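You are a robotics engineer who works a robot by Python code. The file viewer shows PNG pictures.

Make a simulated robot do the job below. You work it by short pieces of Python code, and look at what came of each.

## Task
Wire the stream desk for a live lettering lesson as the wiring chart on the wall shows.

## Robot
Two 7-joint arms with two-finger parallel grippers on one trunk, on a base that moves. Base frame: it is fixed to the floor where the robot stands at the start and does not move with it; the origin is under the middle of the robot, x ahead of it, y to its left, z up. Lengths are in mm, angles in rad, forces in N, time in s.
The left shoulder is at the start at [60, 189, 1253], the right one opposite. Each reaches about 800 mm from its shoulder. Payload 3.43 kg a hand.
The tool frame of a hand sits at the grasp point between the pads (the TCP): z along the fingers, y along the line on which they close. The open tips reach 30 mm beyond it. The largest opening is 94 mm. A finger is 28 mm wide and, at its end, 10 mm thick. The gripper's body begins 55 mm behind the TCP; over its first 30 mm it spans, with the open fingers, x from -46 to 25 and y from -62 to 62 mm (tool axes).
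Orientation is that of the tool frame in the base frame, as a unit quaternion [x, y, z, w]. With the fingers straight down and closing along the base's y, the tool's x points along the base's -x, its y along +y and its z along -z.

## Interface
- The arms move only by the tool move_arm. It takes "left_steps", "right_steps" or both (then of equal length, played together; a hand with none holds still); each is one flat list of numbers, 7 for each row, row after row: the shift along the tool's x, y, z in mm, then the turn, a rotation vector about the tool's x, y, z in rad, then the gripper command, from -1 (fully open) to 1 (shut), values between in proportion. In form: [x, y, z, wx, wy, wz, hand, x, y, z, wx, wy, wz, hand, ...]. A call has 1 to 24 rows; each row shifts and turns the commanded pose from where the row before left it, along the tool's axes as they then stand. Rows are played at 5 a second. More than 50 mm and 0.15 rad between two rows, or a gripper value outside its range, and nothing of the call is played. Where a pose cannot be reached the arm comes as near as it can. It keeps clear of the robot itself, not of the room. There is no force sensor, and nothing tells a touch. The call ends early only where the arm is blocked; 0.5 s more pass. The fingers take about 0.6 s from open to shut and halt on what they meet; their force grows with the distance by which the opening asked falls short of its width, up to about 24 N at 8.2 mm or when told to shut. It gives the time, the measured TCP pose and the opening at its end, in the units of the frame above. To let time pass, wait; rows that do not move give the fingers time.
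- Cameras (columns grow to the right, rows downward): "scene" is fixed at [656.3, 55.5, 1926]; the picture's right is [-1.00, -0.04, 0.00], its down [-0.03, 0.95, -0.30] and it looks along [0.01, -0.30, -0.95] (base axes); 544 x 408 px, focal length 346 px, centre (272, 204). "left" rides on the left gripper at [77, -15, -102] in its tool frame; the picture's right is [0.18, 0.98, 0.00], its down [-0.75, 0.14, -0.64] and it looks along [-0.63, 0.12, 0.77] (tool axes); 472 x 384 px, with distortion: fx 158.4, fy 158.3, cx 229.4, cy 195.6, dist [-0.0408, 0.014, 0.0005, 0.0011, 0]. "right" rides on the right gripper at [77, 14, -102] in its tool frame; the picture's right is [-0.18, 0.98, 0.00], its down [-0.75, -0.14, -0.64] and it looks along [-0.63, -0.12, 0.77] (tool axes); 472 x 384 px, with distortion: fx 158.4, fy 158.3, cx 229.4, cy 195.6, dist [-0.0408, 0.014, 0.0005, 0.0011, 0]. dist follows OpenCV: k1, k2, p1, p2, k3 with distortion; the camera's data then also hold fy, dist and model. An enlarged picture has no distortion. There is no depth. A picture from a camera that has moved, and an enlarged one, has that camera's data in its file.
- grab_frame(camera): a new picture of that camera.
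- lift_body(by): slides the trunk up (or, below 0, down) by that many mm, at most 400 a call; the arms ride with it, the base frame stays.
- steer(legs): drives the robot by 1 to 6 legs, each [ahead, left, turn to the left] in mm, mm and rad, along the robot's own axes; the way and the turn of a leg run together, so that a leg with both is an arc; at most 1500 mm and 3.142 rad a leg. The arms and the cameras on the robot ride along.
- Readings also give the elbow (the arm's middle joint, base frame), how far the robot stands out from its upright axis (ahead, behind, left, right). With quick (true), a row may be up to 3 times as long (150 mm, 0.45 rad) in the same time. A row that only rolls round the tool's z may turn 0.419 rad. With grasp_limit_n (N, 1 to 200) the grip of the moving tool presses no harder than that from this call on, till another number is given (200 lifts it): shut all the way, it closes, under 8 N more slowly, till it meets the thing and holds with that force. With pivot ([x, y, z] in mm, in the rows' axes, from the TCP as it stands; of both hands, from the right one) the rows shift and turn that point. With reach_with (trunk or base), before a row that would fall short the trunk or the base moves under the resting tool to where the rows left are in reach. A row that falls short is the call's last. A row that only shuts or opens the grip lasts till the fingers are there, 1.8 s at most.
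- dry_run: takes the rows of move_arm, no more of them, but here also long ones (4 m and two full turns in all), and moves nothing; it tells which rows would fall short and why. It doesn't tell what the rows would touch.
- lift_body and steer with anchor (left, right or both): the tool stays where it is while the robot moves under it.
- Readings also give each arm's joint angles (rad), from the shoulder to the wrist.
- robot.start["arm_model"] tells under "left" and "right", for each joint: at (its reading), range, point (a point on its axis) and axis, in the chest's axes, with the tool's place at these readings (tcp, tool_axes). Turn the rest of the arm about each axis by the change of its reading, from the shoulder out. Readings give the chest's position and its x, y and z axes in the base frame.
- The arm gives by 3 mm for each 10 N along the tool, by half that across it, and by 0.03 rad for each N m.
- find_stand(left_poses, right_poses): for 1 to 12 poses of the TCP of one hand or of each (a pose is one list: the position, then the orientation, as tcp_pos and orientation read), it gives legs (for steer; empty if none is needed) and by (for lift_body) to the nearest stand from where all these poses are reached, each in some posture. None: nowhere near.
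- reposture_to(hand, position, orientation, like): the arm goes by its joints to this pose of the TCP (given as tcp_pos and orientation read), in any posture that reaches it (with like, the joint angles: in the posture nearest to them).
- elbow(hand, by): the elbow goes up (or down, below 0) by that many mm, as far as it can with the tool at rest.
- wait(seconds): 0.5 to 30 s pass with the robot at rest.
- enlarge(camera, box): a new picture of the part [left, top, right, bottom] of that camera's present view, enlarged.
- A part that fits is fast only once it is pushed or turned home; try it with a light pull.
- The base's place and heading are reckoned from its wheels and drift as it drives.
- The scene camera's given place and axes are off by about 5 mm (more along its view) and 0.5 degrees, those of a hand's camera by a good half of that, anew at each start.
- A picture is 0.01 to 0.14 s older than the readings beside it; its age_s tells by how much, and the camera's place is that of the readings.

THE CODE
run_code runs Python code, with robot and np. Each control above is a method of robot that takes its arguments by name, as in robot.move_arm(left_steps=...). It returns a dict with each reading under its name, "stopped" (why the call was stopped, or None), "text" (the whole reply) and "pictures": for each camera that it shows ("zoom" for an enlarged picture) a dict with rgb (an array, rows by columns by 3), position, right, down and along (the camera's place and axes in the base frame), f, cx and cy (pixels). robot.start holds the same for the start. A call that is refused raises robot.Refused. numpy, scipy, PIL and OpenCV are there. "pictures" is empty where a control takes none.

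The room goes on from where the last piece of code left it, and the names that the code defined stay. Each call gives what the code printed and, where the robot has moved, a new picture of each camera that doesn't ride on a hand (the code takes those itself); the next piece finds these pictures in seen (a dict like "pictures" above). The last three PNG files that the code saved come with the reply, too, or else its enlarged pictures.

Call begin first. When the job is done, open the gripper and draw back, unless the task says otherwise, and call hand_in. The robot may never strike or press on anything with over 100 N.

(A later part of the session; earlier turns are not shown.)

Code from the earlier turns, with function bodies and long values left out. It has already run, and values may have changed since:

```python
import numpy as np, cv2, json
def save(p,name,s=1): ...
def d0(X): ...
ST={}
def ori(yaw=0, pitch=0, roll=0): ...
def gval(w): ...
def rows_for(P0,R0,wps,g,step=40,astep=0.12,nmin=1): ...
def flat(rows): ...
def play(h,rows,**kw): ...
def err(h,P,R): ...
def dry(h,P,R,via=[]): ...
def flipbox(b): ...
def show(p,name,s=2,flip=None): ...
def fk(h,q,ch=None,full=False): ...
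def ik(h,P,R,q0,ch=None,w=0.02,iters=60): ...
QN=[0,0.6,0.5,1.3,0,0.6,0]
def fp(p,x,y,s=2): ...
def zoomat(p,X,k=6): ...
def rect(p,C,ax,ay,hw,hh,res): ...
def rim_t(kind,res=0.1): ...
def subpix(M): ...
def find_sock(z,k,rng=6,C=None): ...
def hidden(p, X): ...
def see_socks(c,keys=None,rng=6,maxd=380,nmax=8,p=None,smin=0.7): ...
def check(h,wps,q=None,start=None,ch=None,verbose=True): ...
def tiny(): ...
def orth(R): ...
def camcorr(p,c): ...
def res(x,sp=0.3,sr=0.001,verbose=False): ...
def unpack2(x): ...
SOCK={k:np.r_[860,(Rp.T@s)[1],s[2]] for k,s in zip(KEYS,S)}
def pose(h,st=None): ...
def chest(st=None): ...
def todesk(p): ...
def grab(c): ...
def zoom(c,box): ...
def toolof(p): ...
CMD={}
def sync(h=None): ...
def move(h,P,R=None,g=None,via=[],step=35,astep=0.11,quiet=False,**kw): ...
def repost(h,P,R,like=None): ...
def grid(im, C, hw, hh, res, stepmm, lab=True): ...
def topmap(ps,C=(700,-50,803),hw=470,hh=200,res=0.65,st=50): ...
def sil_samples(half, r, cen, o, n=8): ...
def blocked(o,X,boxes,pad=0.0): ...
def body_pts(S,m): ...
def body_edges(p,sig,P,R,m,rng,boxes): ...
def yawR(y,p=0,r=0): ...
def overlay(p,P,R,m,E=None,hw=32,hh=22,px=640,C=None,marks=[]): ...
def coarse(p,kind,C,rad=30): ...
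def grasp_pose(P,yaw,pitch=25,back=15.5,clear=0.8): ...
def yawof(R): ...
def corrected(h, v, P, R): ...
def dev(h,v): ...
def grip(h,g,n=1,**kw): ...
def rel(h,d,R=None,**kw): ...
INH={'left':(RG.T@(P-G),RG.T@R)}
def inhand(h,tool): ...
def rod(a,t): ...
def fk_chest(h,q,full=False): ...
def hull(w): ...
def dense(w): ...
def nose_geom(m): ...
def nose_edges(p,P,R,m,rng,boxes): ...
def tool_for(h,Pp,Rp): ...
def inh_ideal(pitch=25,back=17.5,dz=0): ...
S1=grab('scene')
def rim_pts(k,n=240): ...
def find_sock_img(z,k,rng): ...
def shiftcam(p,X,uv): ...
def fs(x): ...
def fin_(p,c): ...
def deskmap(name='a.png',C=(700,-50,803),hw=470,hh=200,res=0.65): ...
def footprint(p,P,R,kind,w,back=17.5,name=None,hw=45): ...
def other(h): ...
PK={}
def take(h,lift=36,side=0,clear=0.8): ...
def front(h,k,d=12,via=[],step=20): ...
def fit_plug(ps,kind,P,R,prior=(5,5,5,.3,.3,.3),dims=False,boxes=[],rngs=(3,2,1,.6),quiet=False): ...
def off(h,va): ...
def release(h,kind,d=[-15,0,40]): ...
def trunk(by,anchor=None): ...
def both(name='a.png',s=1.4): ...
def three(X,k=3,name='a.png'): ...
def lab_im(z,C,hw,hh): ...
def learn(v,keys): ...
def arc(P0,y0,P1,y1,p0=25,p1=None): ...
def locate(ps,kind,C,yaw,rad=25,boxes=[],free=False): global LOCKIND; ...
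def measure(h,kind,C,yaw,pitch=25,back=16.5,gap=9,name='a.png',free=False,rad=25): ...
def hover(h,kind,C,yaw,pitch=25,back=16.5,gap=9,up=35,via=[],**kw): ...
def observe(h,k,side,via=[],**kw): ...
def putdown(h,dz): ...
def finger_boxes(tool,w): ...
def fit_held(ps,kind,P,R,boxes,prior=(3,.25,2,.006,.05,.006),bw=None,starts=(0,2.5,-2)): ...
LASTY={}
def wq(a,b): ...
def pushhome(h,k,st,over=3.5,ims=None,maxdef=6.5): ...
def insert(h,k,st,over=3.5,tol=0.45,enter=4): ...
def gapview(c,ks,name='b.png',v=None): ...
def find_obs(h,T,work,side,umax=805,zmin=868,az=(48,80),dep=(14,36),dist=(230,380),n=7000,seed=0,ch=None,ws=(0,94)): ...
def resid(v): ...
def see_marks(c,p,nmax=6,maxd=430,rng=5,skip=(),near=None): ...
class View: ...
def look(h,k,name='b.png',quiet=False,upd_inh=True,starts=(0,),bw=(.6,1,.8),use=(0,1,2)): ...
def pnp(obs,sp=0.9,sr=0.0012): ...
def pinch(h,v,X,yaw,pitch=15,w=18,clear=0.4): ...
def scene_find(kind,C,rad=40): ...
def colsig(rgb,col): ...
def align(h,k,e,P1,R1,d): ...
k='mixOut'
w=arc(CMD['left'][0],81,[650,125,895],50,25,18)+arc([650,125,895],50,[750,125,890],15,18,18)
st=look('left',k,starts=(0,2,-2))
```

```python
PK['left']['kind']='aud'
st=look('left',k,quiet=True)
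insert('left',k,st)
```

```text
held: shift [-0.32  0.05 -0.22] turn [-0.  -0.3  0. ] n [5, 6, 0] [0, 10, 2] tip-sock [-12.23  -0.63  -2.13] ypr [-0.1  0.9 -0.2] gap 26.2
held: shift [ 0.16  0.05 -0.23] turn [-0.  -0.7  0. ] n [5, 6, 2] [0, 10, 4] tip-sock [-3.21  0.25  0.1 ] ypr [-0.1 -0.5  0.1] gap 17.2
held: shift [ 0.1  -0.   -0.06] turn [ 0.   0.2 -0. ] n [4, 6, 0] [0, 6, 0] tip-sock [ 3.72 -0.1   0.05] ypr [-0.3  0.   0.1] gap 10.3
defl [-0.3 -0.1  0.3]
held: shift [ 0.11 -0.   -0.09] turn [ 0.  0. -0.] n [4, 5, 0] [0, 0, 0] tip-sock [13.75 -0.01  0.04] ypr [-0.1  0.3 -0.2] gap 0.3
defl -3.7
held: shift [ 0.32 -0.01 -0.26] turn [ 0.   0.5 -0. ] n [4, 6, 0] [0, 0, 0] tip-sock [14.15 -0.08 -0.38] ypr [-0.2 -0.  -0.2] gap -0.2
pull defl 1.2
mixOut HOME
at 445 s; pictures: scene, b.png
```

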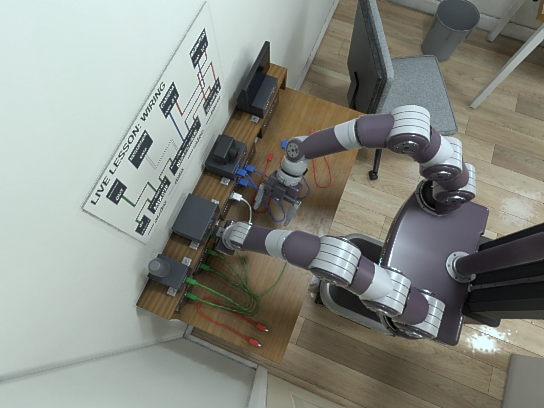

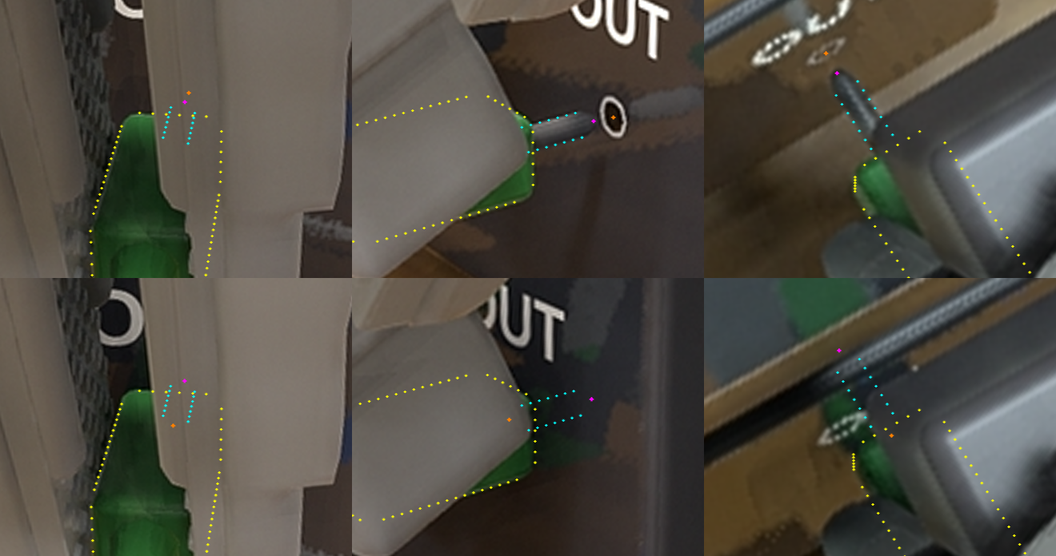

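```python
release('left','aud')
move('right',[640,-380,1000],ori(10,15),via=[([680,-120,1000],ori(50,25))])
move('left',[640,340,1010],ori(0,18),via=[([760,130,975],ori(0,18))])
deskmap(C=(690,20,803),hw=260,hh=185,res=0.55)
```

```text
left width 25.0
right err [-0.3  0.9  4. ] [-0.2 -0.2 -0.2] q [ 0.38  0.29 -0.04  1.93  0.21  0.75 -0.71] w 93.9
left err [2.5 1.3 0.3] [0.3 0.  0.1] q [ 0.61  0.36 -0.09  1.86  0.26  0.78 -0.76] w 25.0
at 452 s; pictures: scene, a.png
```

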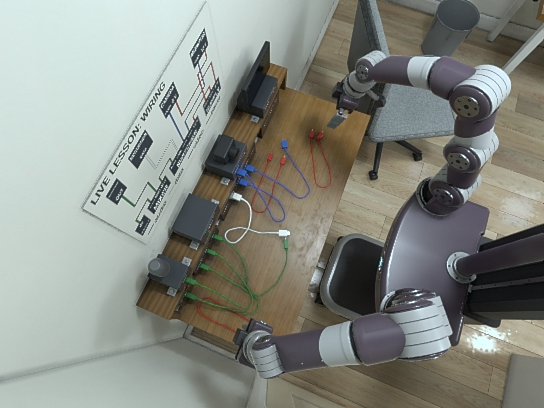

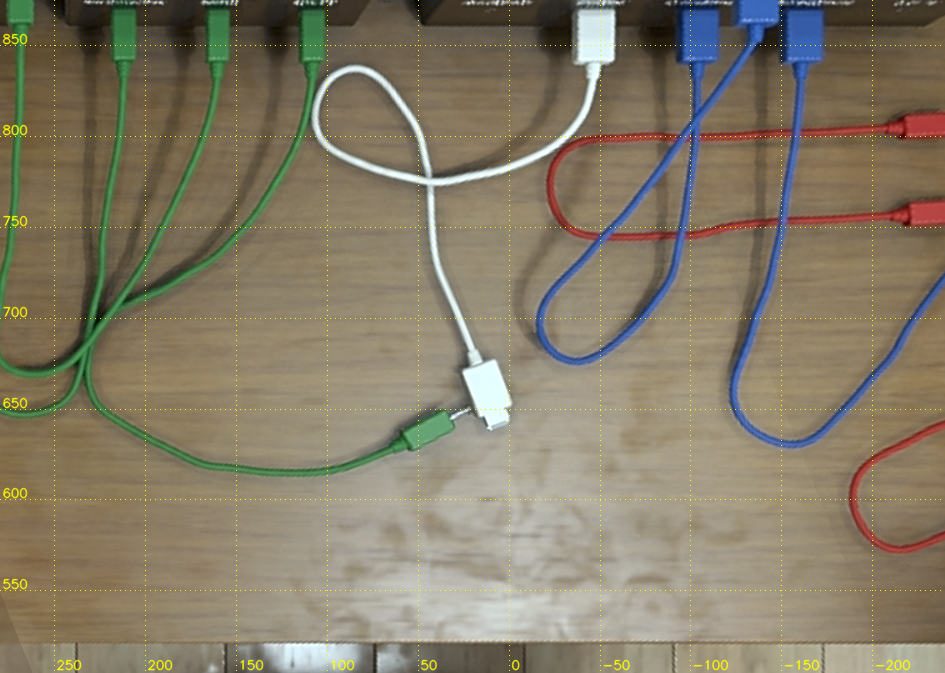

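```python
trunk(30)
w=arc(CMD['left'][0],0,[660,150,970],-45,18,15)+arc([660,150,970],-45,[635,70,900],-62,15,25)
hover('left','aud',[640,45],-62,via=w)
```

```text
chest [ 197.  -62. 1053.] L [ 638.  338. 1040.] R [ 641. -380. 1026.]
left maxerr 0.0 min|j6| 0.41 j6max 0.77 max|j5| 1.27 max|j7| 2.31 zmin 806 umax 713 vmax 390 qend [ 0.04  0.41  0.53  1.86  1.27  0.41 -2.31]
left err [-0.6 -1.3 -1.3] [ 0.2 -0.2 -0.1] q [ 0.04  0.42  0.34  2.    1.15  0.43 -2.18] w 35.9
aud2 at [643.6  33.9 806.7] ypr [-61.8   0.1   0.1] score 44
at 457 s; pictures: scene, a.png
```

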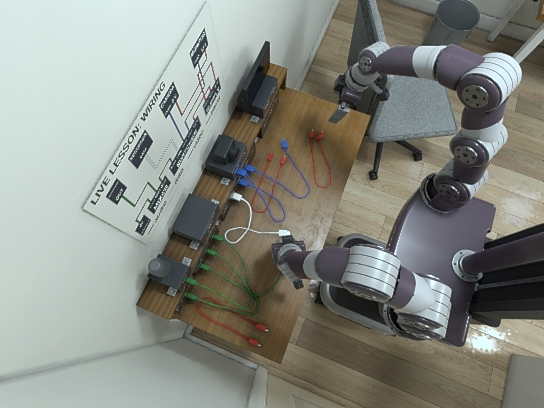

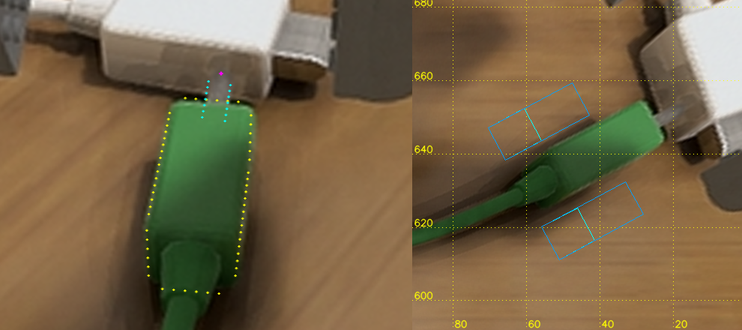

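```python
def fixkind(h):
    kd=PK[h]['kind'][:3]
    if kd in('aud','pow'): PK[h]['kind']=kd if ST[h+'_grip_width']>11.5 else kd+'2'
    print(PK[h]['kind'])
take('left',lift=0);fixkind('left');rel('left',[-2,4,50],step=12,quiet=True)
k='swAud'
w=arc(CMD['left'][0],-62,[720,55,900],-35,25,12)+arc([720,55,900],-35,[760,25,895],3,12,15)
e,q=check('left',w);move('left',*w[-1],via=w[:-1],step=15,astep=.09)
trunk(-30,'left')
front('left',k,d=12,step=12)
observe('left',k,-1,zmin=925,umax=770)
st=look('left',k,starts=(0,2,-2));print(LASTY)
show(st[4].raw,'a.png',1.5)
```

```text
left width 20.8
to go [ 0.7  0.7 -3.1]
left width 12.1
aud
left maxerr 0.0 min|j6| 0.40 j6max 0.56 max|j5| 1.03 max|j7| 2.00 zmin 856 umax 791 vmax 206 qend [-0.22  0.65  0.24  1.44 -0.14  0.56  0.39]
left err [ 0.5 -1.  -1. ] [0.  0.1 0.1] q [-0.21  0.79 -0.07  1.64 -0.14  0.53  0.39] w 12.1
chest [ 198.  -61. 1027.] L [759.  26. 896.] R [ 639. -381.  998.]
left maxerr 0.0 min|j6| 0.40 j6max 0.54 max|j5| 0.25 max|j7| 0.44 zmin 841 umax 824 vmax 86 qend [-0.22  0.69  0.26  1.37 -0.25  0.4   0.44]
left err [-1.6 -0.4 -0.1] [-0.  -0.2  0.1] q [-0.22  0.83 -0.03  1.55 -0.26  0.38  0.45] w 12.1
obs [ 718. -155.  959.] yaw/pitch [63. 46.] w 0 az/dep/L [ 54.  20. 372.] q [ 0.08  0.43  0.21  1.76  1.19  0.81 -2.1 ]
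right maxerr 0.0 min|j6| 0.67 j6max 0.81 max|j5| 1.19 max|j7| 2.09 zmin 939 umax 778 vmax -110 qend [ 0.08  0.41  0.25  1.73  1.19  0.81 -2.09]
right err [-3.6 -1.3  1.6] [0.3 0.2 0.4] q [ 0.07  0.46  0.16  1.79  1.2   0.79 -2.1 ] w 0.1
left pnp ['swDisk*', 'swCam*', 'mixOut*', 'cam8', 'swScr*'] [-0.9  0.3 -0.7  1.   0.4 -0.7] res 0.14
right pnp ['swAud', 'swDisk*', 'swCam*', 'camV*', 'swScr*'] [ 1.8 -0.1  0.1  0.3  0.4 -0.3] res 0.07
held: shift [ 0.72  0.16 -0.39] turn [-0.   0.   0.1] n [5, 3, 10] [0, 6, 14] tip-sock [-10.74  -0.41  -0.37] ypr [ 0.2  0.2 -0. ] gap 24.7
{'right': np.float64(0.11454890023676265), 'left': 0.2}
at 471 s; pictures: scene, b.png, a.png
```

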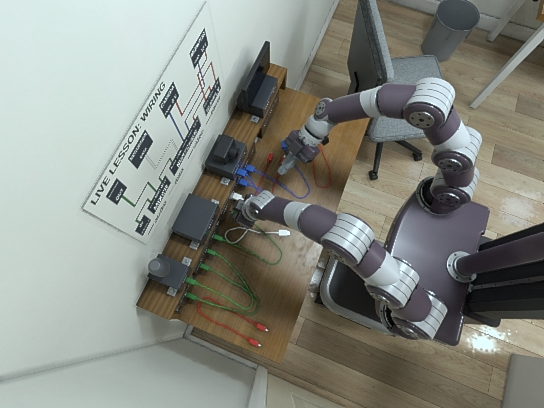

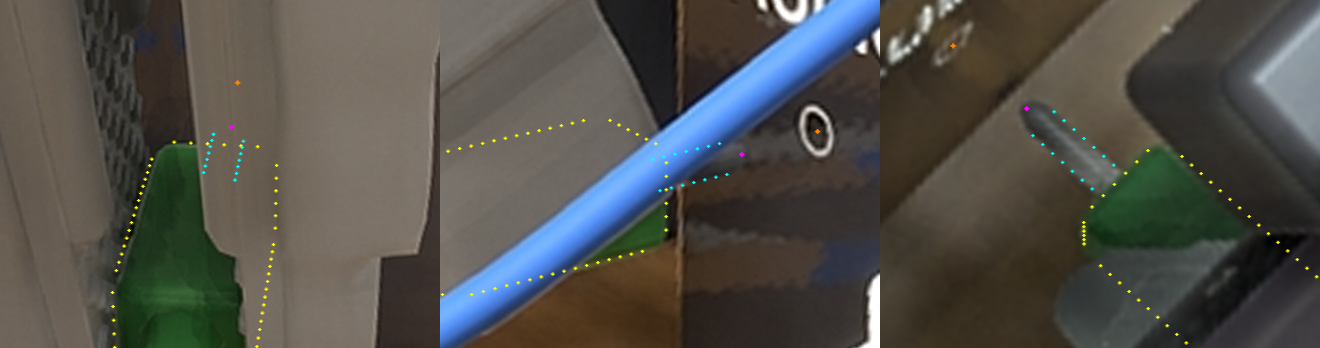

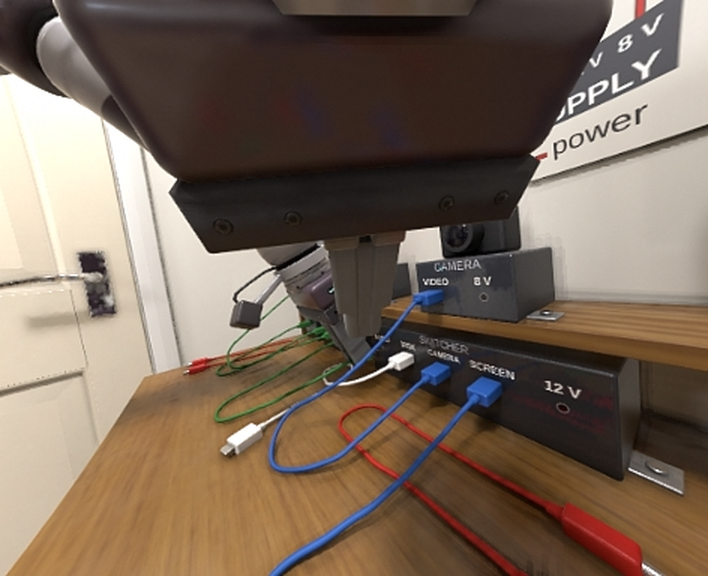

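```python
rel('right',[5,-5,-24])
st=look('left',k,starts=(0,1));print(LASTY)
```

```text
right err [-4.5 -1.2  1.6] [ 0.3 -0.   0.4] q [ 0.08  0.51  0.19  1.76  1.24  0.79 -2.17] w 0.1
left pnp ['swDisk*', 'swCam*', 'mixOut*', 'swScr*', 'mixSpk*'] [-0.8  0.1 -1.  -0.  -0.1 -0.3] res 0.06
right pnp ['swCam*', 'camV*', 'swScr*', 'cam8', 'sw12'] [ 0.3 -0.4 -0.8  0.4  0.6 -0.8] res 0.13
held: shift [0.04 0.18 0.12] turn [-0.   0.2  0.1] n [5, 6, 10] [0, 0, 15] tip-sock [-10.73   0.14   0.16] ypr [0.2 0.3 0. ] gap 24.7
{'right': np.float64(0.11454890023676265), 'left': 0.22}
at 472 s; pictures: scene, b.png
```

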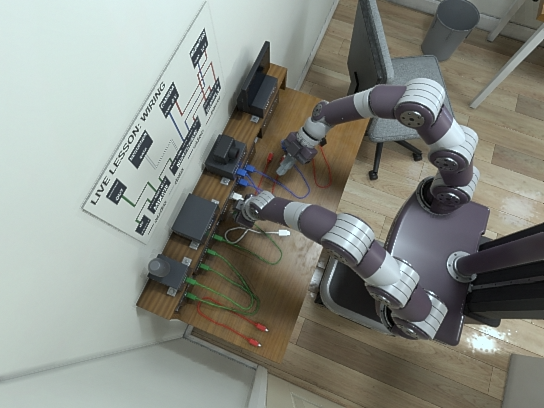

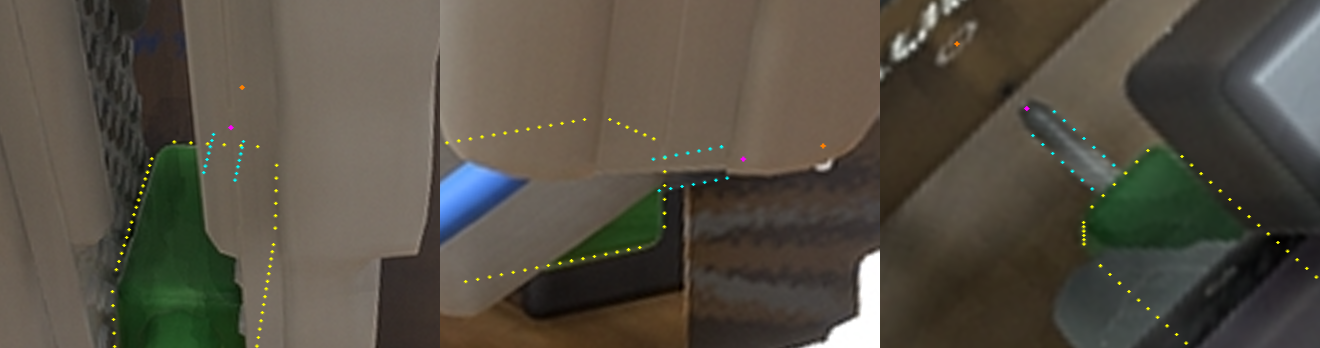

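```python
grip('right',gval(60))
st=look('left',k,starts=(0,1));print(LASTY)
align('left',k,*st[:3],3.2)
st=look('left',k,quiet=True)
```

```text
right width 60.2
left pnp ['swDisk*', 'swCam*', 'mixOut*', 'swScr*', 'mixSpk*'] [-0.8  0.  -1.   0.  -0.2 -0.3] res 0.06
right pnp ['swAud', 'swDisk*', 'swCam*', 'swScr*', 'sw12'] [ 0.8  0.2 -0.2  0.6 -0.  -0.5] res 0.10
held: shift [ 0.07  0.18 -0.01] turn [-0.  -0.   0.1] n [5, 6, 10] [0, 7, 15] tip-sock [-10.59   0.13   0.1 ] ypr [0.2 0.3 0. ] gap 24.6
{'right': np.float64(0.11454890023676265), 'left': 0.22}
held: shift [-0.01  0.16 -0.15] turn [-0.  -0.5  0.1] n [5, 8, 10] [0, 5, 14] tip-sock [-2.77  0.   -0.67] ypr [ 0.2 -0.  -0. ] gap 16.8
at 474 s; pictures: scene, b.png
```

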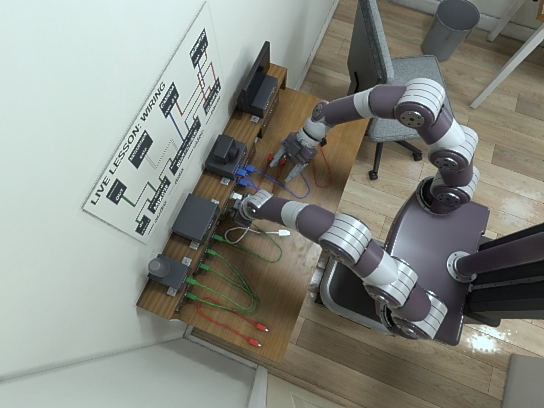

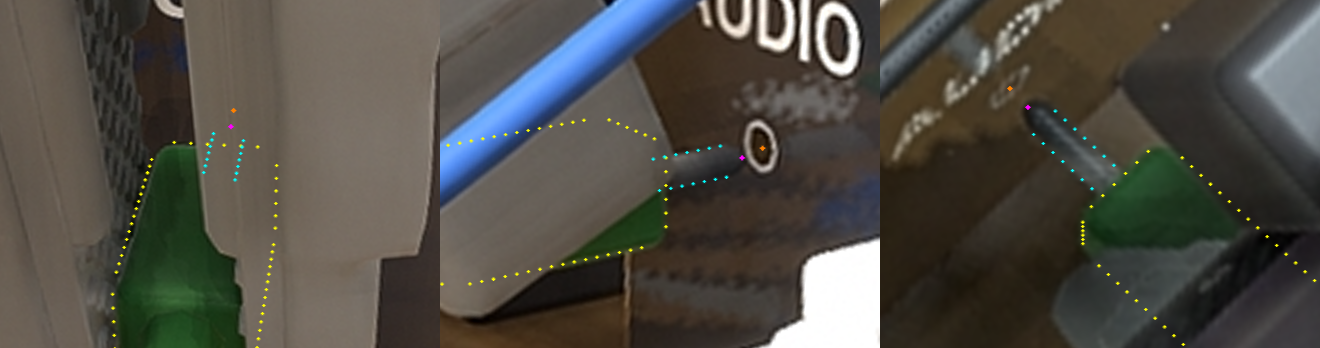

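```python
insert('left',k,st)
```

```text
held: shift [-0.11  0.16 -0.  ] turn [-0.  -0.   0.1] n [5, 7, 10] [0, 3, 12] tip-sock [-3.18  0.32 -0.77] ypr [ 0.1 -0.  -0. ] gap 17.2
held: shift [-0.03  0.21  0.06] turn [-0.   0.2  0.3] n [5, 7, 10] [0, 5, 11] tip-sock [-3.4  -0.23  0.27] ypr [ 0.3  0.1 -0. ] gap 17.4
held: shift [ 0.23  0.12 -0.17] turn [-0.  -0.5  0.1] n [4, 8, 10] [0, 2, 12] tip-sock [ 3.05 -0.04  0.44] ypr [ 0.1 -0.3  0. ] gap 10.9
defl [-1.1  0.3  0.3]
held: shift [-0.49  0.11  0.32] turn [0.  0.6 0. ] n [3, 8, 5] [0, 0, 0] tip-sock [13.08 -0.08  0.46] ypr [-0.1  0.8  0. ] gap 0.9
defl -3.7
held: shift [ 0.04  0.13 -0.08] turn [-0.   0.1  0.1] n [3, 8, 4] [0, 0, 0] tip-sock [13.36  0.01  0.32] ypr [-0.1  0.9 -0. ] gap 0.6
defl -5.0
held: shift [ 0.08  0.05 -0.17] turn [-0.  -0.4  0. ] n [3, 7, 4] [0, 0, 0] tip-sock [13.42 -0.12  0.42] ypr [-0.1 -0.2 -0.1] gap 0.6
pull defl 1.1
swAud HOME
at 480 s; pictures: scene, b.png
```

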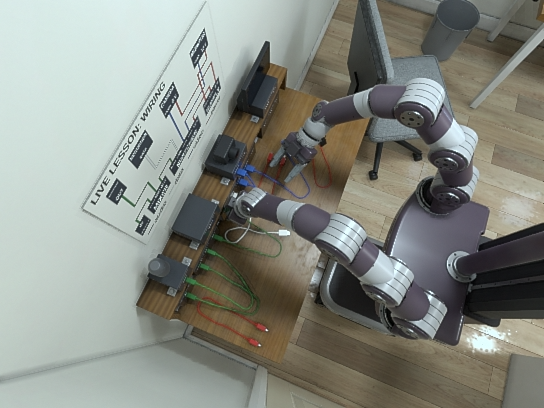

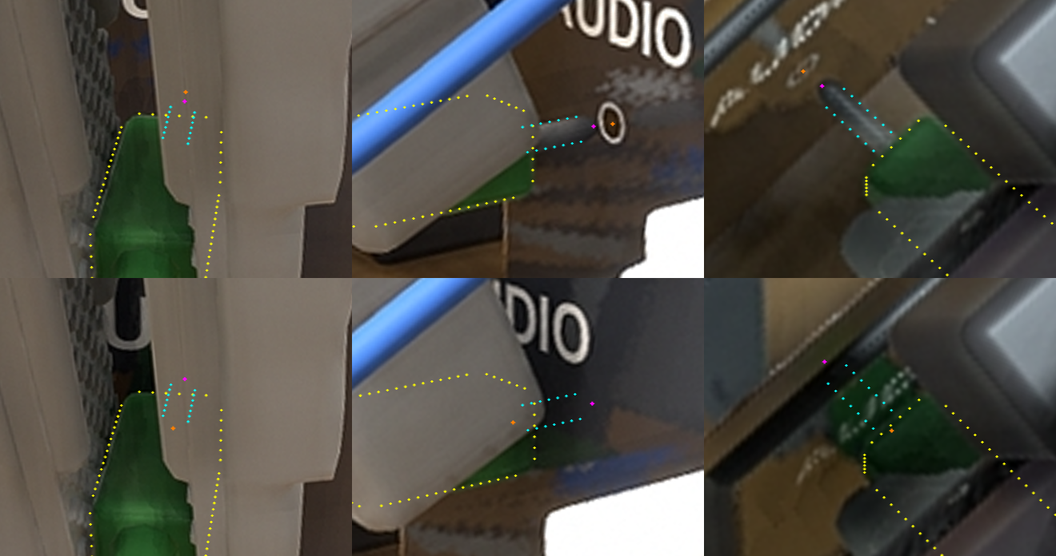

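```python
release('left','aud')
move('left',[640,340,1010],ori(0,18),via=[([765,40,975],ori(0,18))])
gapview('right',['swAud','swDisk'])
move('right',[640,-380,1000],ori(10,15),via=[([680,-200,1000],ori(45,25))])
deskmap(C=(690,20,803),hw=260,hh=185,res=0.55)
```

```text
left width 24.9
left err [-1.   0.2  1.6] [ 0.2 -0.2 -0.2] q [ 0.6   0.35 -0.04  1.82  0.25  0.78 -0.74] w 24.9
right err [-1.   1.2 -0.7] [0.1 0.4 0.1] q [ 0.38  0.26  0.    1.91  0.2   0.75 -0.7 ] w 60.2
at 489 s; pictures: scene, b.png, a.png
```

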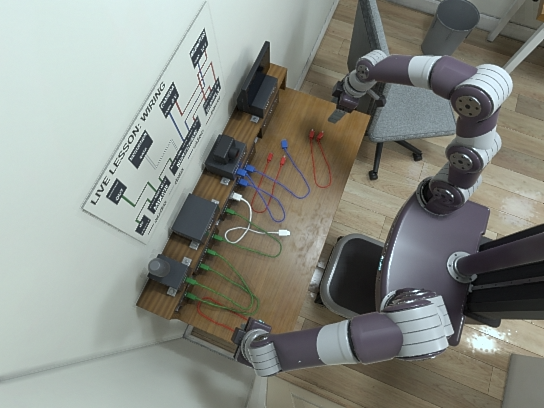

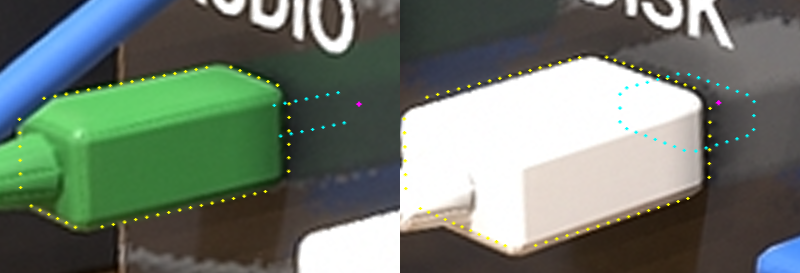

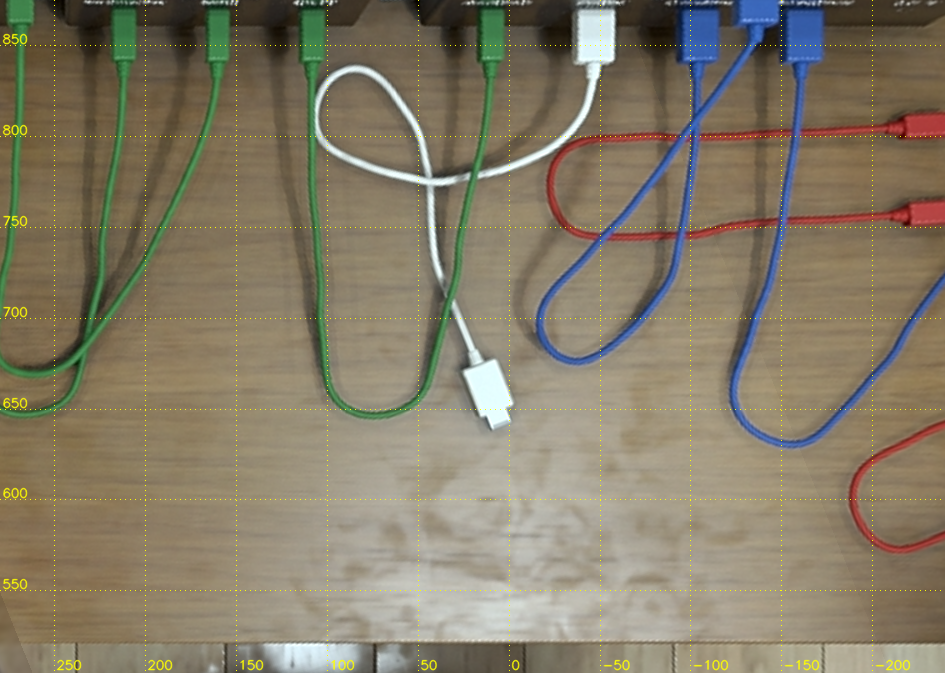

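```python
G,RG=grasp_pose([650,10,806],-163,12,17)
INH['left']=inh_ideal(12,17)
for cz in(1150,1220,1290):
    ch=(np.array([198,-61,cz]),np.eye(3))
    print(cz,*[np.round(x,2) for x in ik('left',G,RG,[0,.6,.6,1.3,.3,.8,-2.5],ch)])
    print('   lifted',*[np.round(x,2) for x in ik('left',np.array([580,-10,1100]),ori(-150,0),[0,.6,.6,1.3,.3,.8,-2.5],ch)])
    print('   socket',*[np.round(x,2) for x in ik('left',*tool_for('left',SOCK['recD'],np.eye(3)),QN,ch)])
```

```text
1150 [-0.21  0.88  0.57  1.09  0.14  0.79 -2.74] 0.0 0.0
   lifted [-0.41  0.19  0.15  1.89 -0.    0.91 -2.21] 0.0 0.0
   socket [-0.05  0.94  0.29  0.89 -0.02  0.81  0.06] 0.0 0.0
1220 [-0.21  1.09  0.55  0.95  0.15  0.73 -2.75] 0.0 0.0
   lifted [-0.41  0.28  0.26  1.92 -0.    0.69 -2.21] 0.0 0.0
   socket [-0.05  1.08  0.3   0.84 -0.02  0.71  0.07] 0.0 0.0
1290 [-0.21  1.4   0.36  0.88  0.16  0.69 -2.76] 0.0 0.0
   lifted [-0.41  0.38  0.39  1.88 -0.    0.49 -2.21] 0.0 0.0
   socket [-0.05  1.29  0.23  0.78 -0.02  0.63  0.07] 0.0 0.0
at 489 s; pictures: none, as the robot has not moved
```

```python
trunk(190)
move('right',[600,-330,1060],ori(45,25),g=-1)
w=arc(CMD['left'][0],0,[660,150,1060],-50,18,8)+arc([660,150,1060],-50,[670,20,960],-163,8,12)
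hover('left','usb',[663,14],-163,pitch=12,back=17,via=w,up=45)
```

```text
chest [ 198.  -61. 1218.] L [ 641.  339. 1198.] R [ 641. -379. 1189.]
right err [ 2.1 -1.7 -2.6] [ 0.  -0.3  0.1] q [ 0.44  0.29  0.36  2.05  0.98  0.5  -2.13] w 94.0
left maxerr 0.0 min|j6| 0.56 j6max 0.81 max|j5| 0.29 max|j7| 2.77 zmin 803 umax 802 vmax 391 qend [-0.2   1.17  0.36  1.12  0.16  0.68 -2.77]
left err [-0.7 -1.1 -2.1] [ 0.1 -0.   0.2] q [-0.2   1.1   0.2   1.35  0.16  0.68 -2.77] w 43.1
usb at [642.9   5.2 806.3] ypr [-158.7    0.     0. ] score 37
at 502 s; pictures: scene, a.png
```

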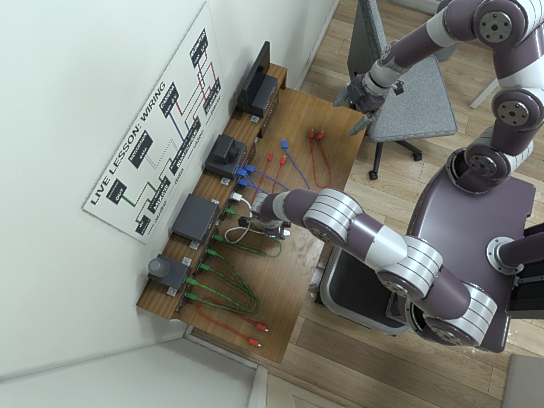

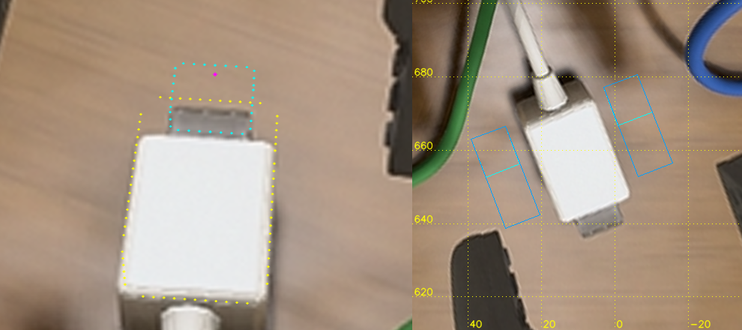

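```python
d=PK['left'];za=d['va'].at([663,14,806],2.5)
P,R,mm,E=fit_plug([za],'usb',d['P']-d['R'][:,0]*7,d['R'],prior=(2,2,.1,.01,.01,.1),rngs=(1.5,1,.8))
d['P'],d['R']=P,R
save(np.hstack([overlay(za,P,R,mm,hw=30,hh=24,px=550),footprint(za,P,R,'usb',29,17)]),'a.png',.75)
```

```text
plug [649.48   7.72 806.29] ypr [-158.3    0.     0. ] n [44] med 0.05
at 502 s; pictures: a.png
```

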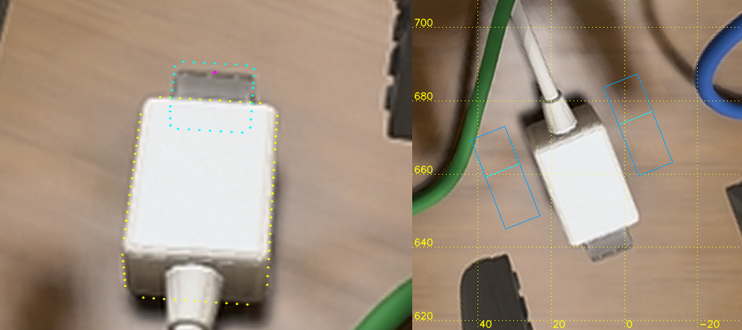

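```python
d['gap']=7;d['back']=18
take('left',lift=15)
P=CMD['left'][0]
move('left',[590,-12,880],ori(-155,10),step=10)
b=grab('right');z1=zoomat(b,[720,20,830],2.4)
move('left',[580,-25,980],ori(-150,8),step=10)
b=grab('right');z2=zoomat(b,[720,20,850],2.4)
save(np.hstack([z['rgb'][::-1,::-1] for z in(z1,z2)]),'a.png',1.4)
```

```text
left width 27.1
to go [ 0.3  1.8 -1.4]
left width 18.9
left err [-1.5 -0.5 -1. ] [-0.1 -0.   0.1] q [-0.19  1.18  0.22  1.29  0.19  0.65 -2.72] w 18.9
left err [-2.   0.3 -3.9] [-0.1  0.2  0.3] q [-0.31  0.9   0.34  1.66  0.32  0.38 -2.69] w 18.9
left err [-0.7 -0.4 -2.3] [ 0.1 -0.1  0.1] q [-0.36  0.61  0.29  1.86  0.24  0.48 -2.46] w 18.9
at 511 s; pictures: scene, a.png
```

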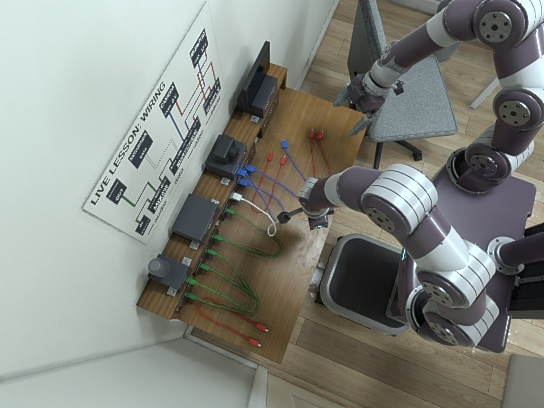

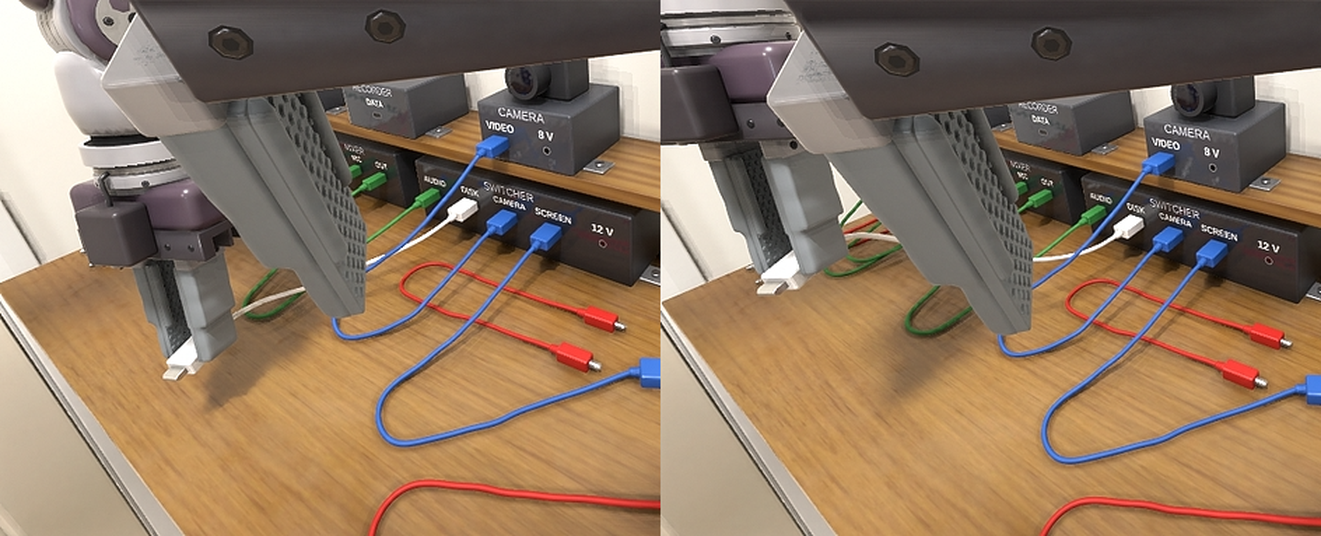

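```python
move('right',[610,-330,1060],ori(30,28),g=1,quiet=True)
b=grab('right');z2=zoomat(b,[720,0,860],2.6);zs=zoomat(S1,[720,0,860],4)
save(np.hstack([z2['rgb'][::-1,::-1][:380],zs['rgb'][14:394]]),'a.png',1.4)
```

```text
at 513 s; pictures: scene, a.png
```

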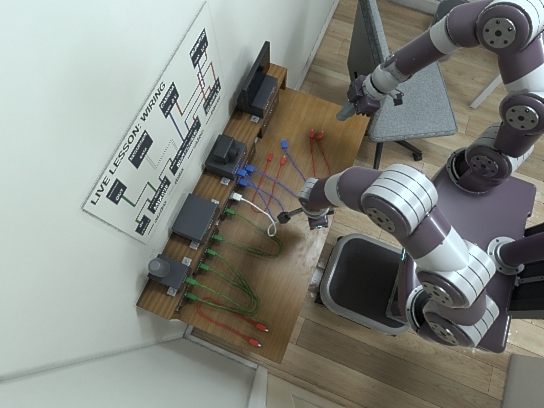

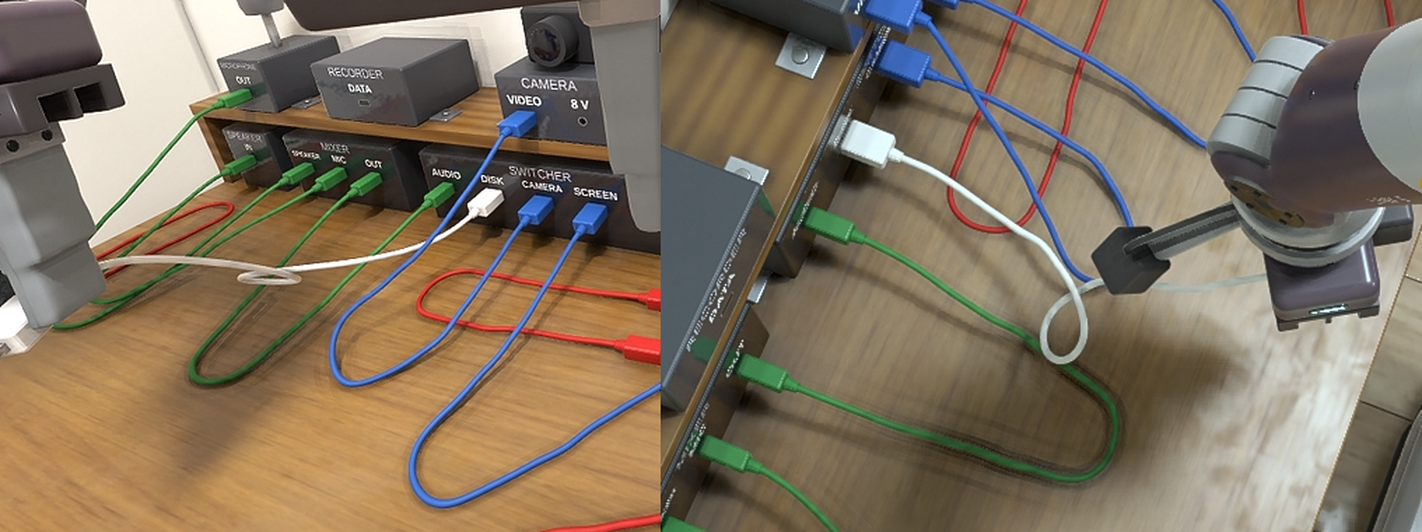

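```python
k='recD'
w=arc(CMD['left'][0],-150,[660,0,990],-100,8,10)+arc([660,0,990],-100,[760,85,975],0,10,12)
e,q=check('left',w);move('left',*w[-1],via=w[:-1],step=12,astep=.08)
b=grab('right');z2=zoomat(b,[740,30,870],2.6);zs=zoomat(S1,[740,20,860],4)
save(np.hstack([z2['rgb'][::-1,::-1][:380],zs['rgb'][14:394]]),'a.png',1.4)
```

```text
left maxerr 0.0 min|j6| 0.39 j6max 0.55 max|j5| 0.36 max|j7| 2.42 zmin 946 umax 794 vmax 160 qend [-0.08  0.81  0.29  1.41 -0.05  0.42  0.13]
left err [-1.3 -0.6 -0.4] [0.  0.2 0.1] q [-0.08  0.88  0.13  1.53 -0.05  0.4   0.14] w 18.9
at 521 s; pictures: scene, a.png
```

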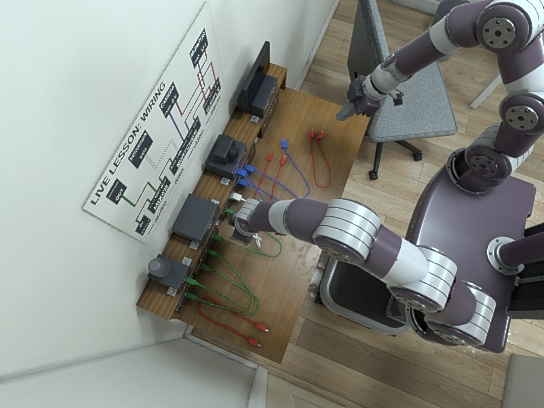

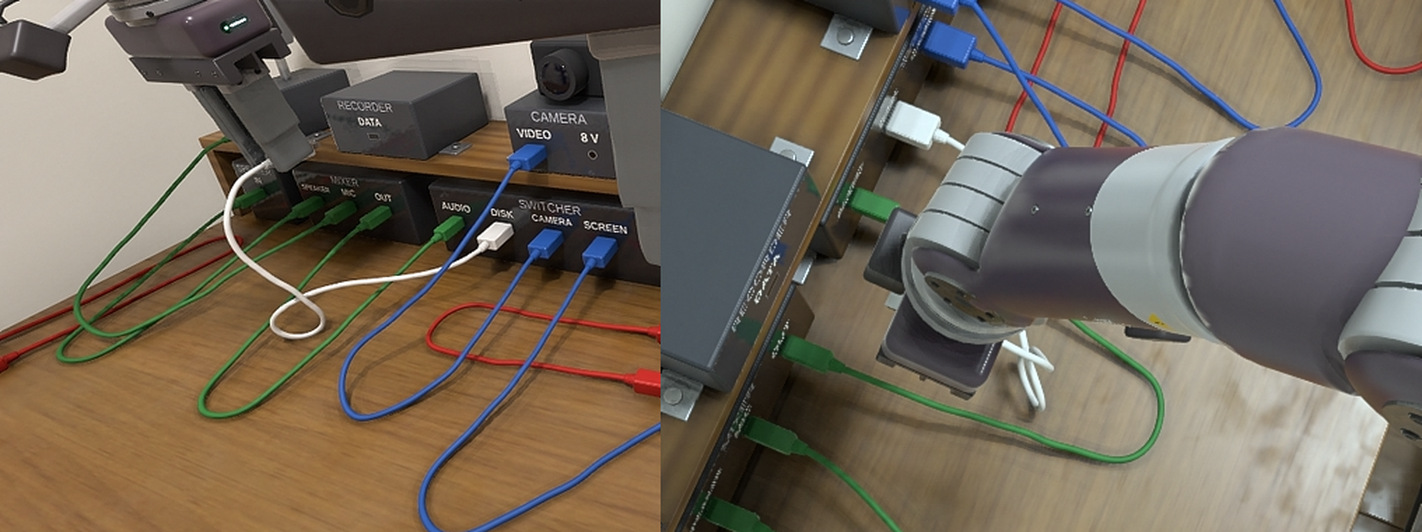

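```python
trunk(-70,'left')
front('left',k,d=12,step=12)
observe('left',k,-1,zmin=950,umax=800)
st=look('left',k,starts=(0,2,-2));print(LASTY)
```

```text
chest [ 199.  -62. 1153.] L [761.  87. 978.] R [ 608. -329.  992.]
left maxerr 0.0 min|j6| 0.58 j6max 0.69 max|j5| 0.03 max|j7| 0.10 zmin 923 umax 848 vmax 161 qend [-0.04  0.86  0.27  1.11 -0.02  0.69  0.07]
left err [1.3 0.8 1.5] [-0.1 -0.  -0.3] q [-0.04  0.96  0.03  1.29 -0.02  0.65  0.08] w 18.9
obs [ 753.  -32. 1001.] yaw/pitch [68. 52.] w 0 az/dep/L [ 57.  14. 303.] q [-0.17  0.65  0.43  1.42  1.51  0.74 -2.28]
right maxerr 0.0 min|j6| 0.42 j6max 0.74 max|j5| 1.58 max|j7| 2.37 zmin 965 umax 814 vmax 11 qend [-0.17  0.71  0.3   1.51  1.53  0.74 -2.31]
right err [-1.6  1.7  3.2] [ 0.3 -0.   0.6] q [-0.17  0.62  0.53  1.35  1.5   0.73 -2.27] w 0.1
left pnp ['swAud*', 'camV*', 'micOut*', 'swDisk*', 'mixSpk*'] [ 0.8  0.5  0.3 -0.1  0.8  1.6] res 0.11
right pnp ['recD', 'mixOut*', 'swAud*', 'mixSpk*', 'swDisk*'] [ 1.   0.2  1.1 -0.5  0.7  0.3] res 0.06
held: shift [ 1.94  0.04 -0.84] turn [-0.   2.3  0.1] n [13, 2, 0] [1, 2, 0] tip-sock [-11.87  -0.51  -2.68] ypr [0.4 2.4 0.1] gap 21.7
{'right': np.float64(0.11454890023676265), 'left': 0.05}
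at 527 s; pictures: scene, b.png
```

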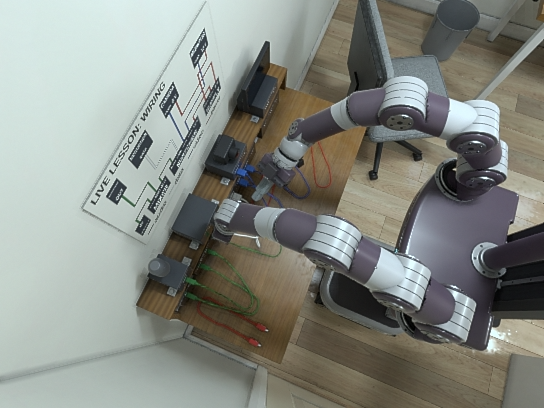

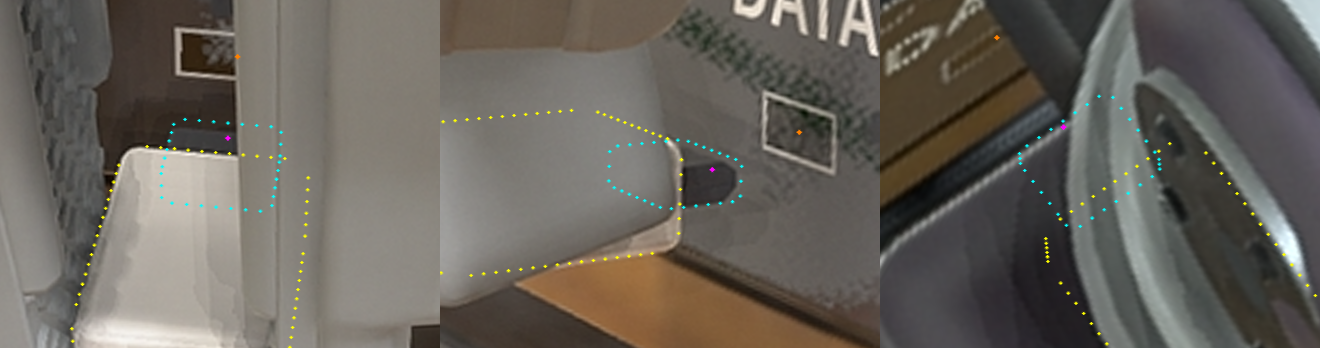

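```python
insert('left',k,st)
```

```text
held: shift [0.   0.07 0.01] turn [-0.  -0.4  0.1] n [13, 3, 0] [1, 2, 0] tip-sock [-2.56  0.25  0.33] ypr [-0.  -0.2 -0.1] gap 12.4
held: shift [ 0.11 -0.03  0.04] turn [-0.   0.6  0. ] n [14, 6, 0] [0, 1, 0] tip-sock [ 2.95 -0.48 -0.24] ypr [-0.2  0.6 -0.1] gap 6.9
defl [-1.1 -0.4  0. ]
held: shift [-0.29 -0.04  0.37] turn [ 0.   2.2 -0. ] n [13, 6, 0] [0, 0, 0] tip-sock [ 9.28 -0.47 -0.88] ypr [-0.1  3.1  0. ] gap 0.5
defl -3.6
held: shift [ 0.13 -0.01 -0.2 ] turn [ 0.   0.4 -0. ] n [13, 4, 0] [0, 0, 0] tip-sock [ 9.36 -0.27 -1.19] ypr [-0.1  2.9 -0. ] gap 0.4
pull defl 1.2
recD HOME
at 532 s; pictures: scene, b.png
```

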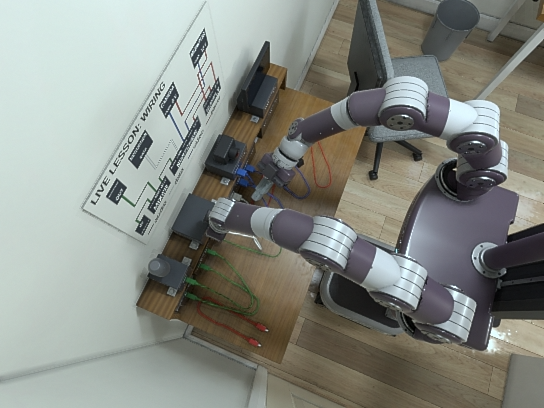

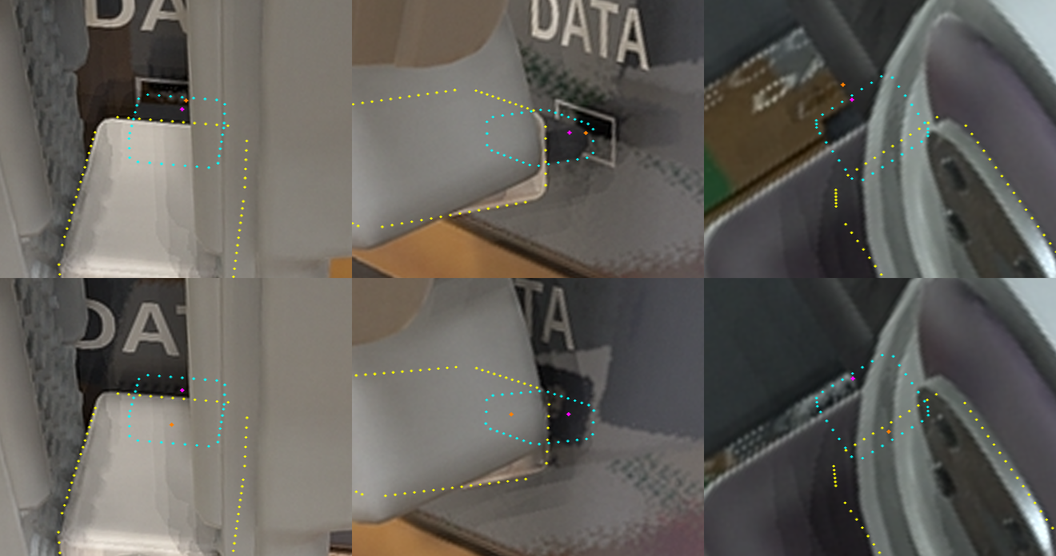

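```python
release('left','usb')
move('left',[640,345,1080],ori(0,12),via=[([770,120,1040],ori(0,12))])
gapview('right',['recD','swAud','mixOut'])
move('right',[560,-420,1080],ori(5,8),via=[([680,-150,1060],ori(45,30))],g=-1)
deskmap()
```

```text
left width 32.0
left err [-0.9  1.5  0.4] [0.2 0.  0.2] q [ 0.58  0.4   0.1   1.75  0.17  0.73 -0.69] w 32.0
right err [ 1.5 -0.7  2.2] [ 0.2  0.4 -0. ] q [ 0.54  0.16  0.16  2.04  0.14  0.66 -0.75] w 93.8
at 541 s; pictures: scene, b.png, a.png
```

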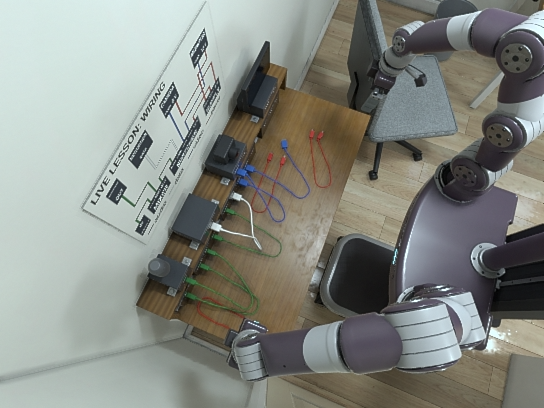

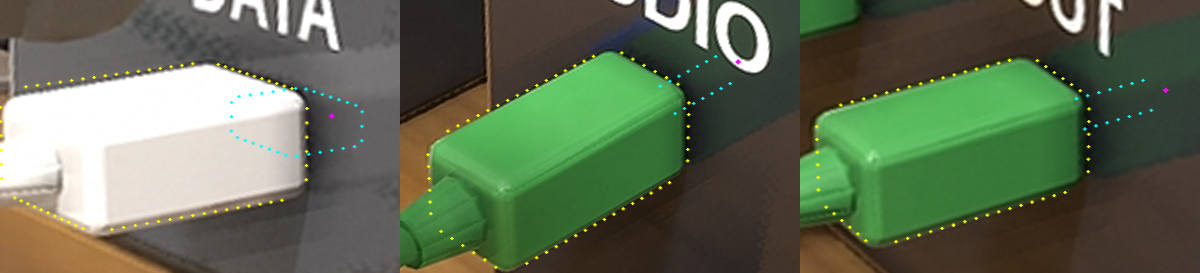

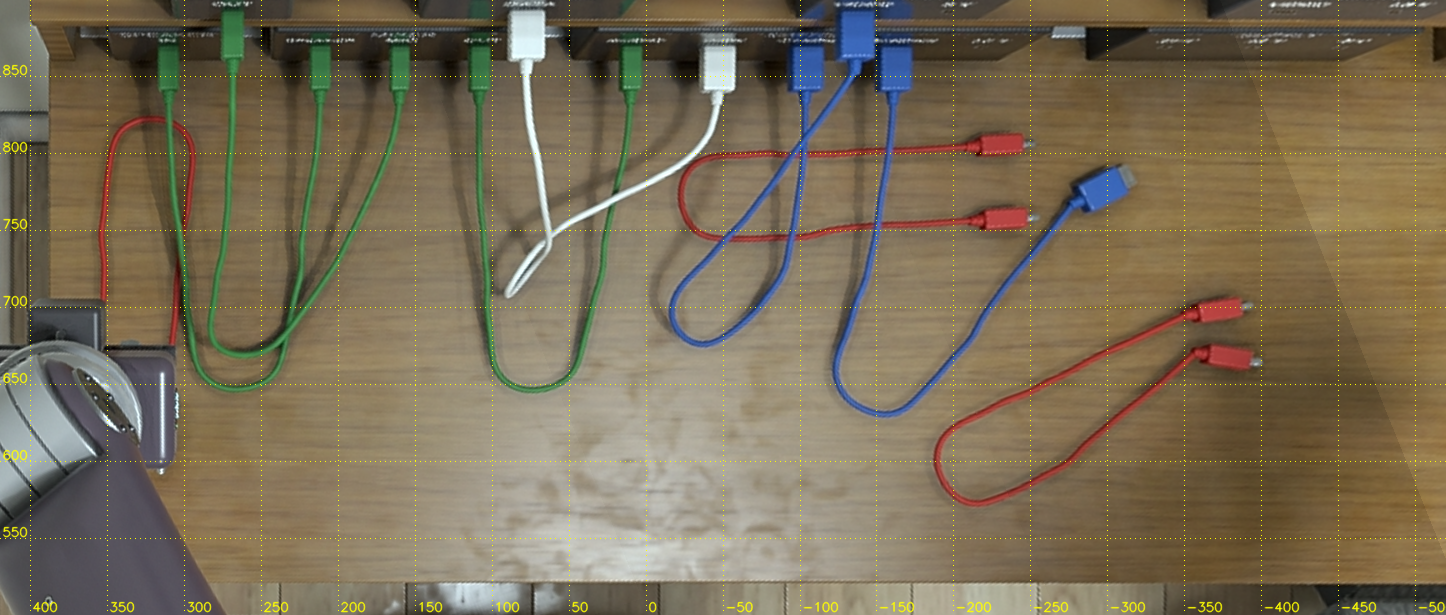

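```python
trunk(60)
w=[([630,360,900],ori(0,5))];check('left',w)
move('left',*w[0],g=gval(40))
measure('left','pow',[625,362],178,pitch=5,back=14)
d=PK['left'];d['P']=d['P']-d['R'][:,0]*27.8;d['R']=d['R']@yawR(180)
```

```text
chest [ 198.  -61. 1210.] L [ 641.  343. 1139.] R [ 560. -419. 1138.]
left maxerr 0.0 min|j6| 0.35 j6max 0.71 max|j5| 0.17 max|j7| 0.73 zmin 870 umax 674 vmax 422 qend [ 0.6   0.85  0.36  1.51  0.14  0.35 -0.71]
left err [-0.6  0.3  2. ] [ 0.2 -0.2 -0.2] q [ 0.6   0.89  0.28  1.56  0.15  0.34 -0.73] w 40.1
pow2 at [603.6 361.7 806.7] ypr [174.8   0.    0.2] score 42
at 544 s; pictures: scene, a.png
```

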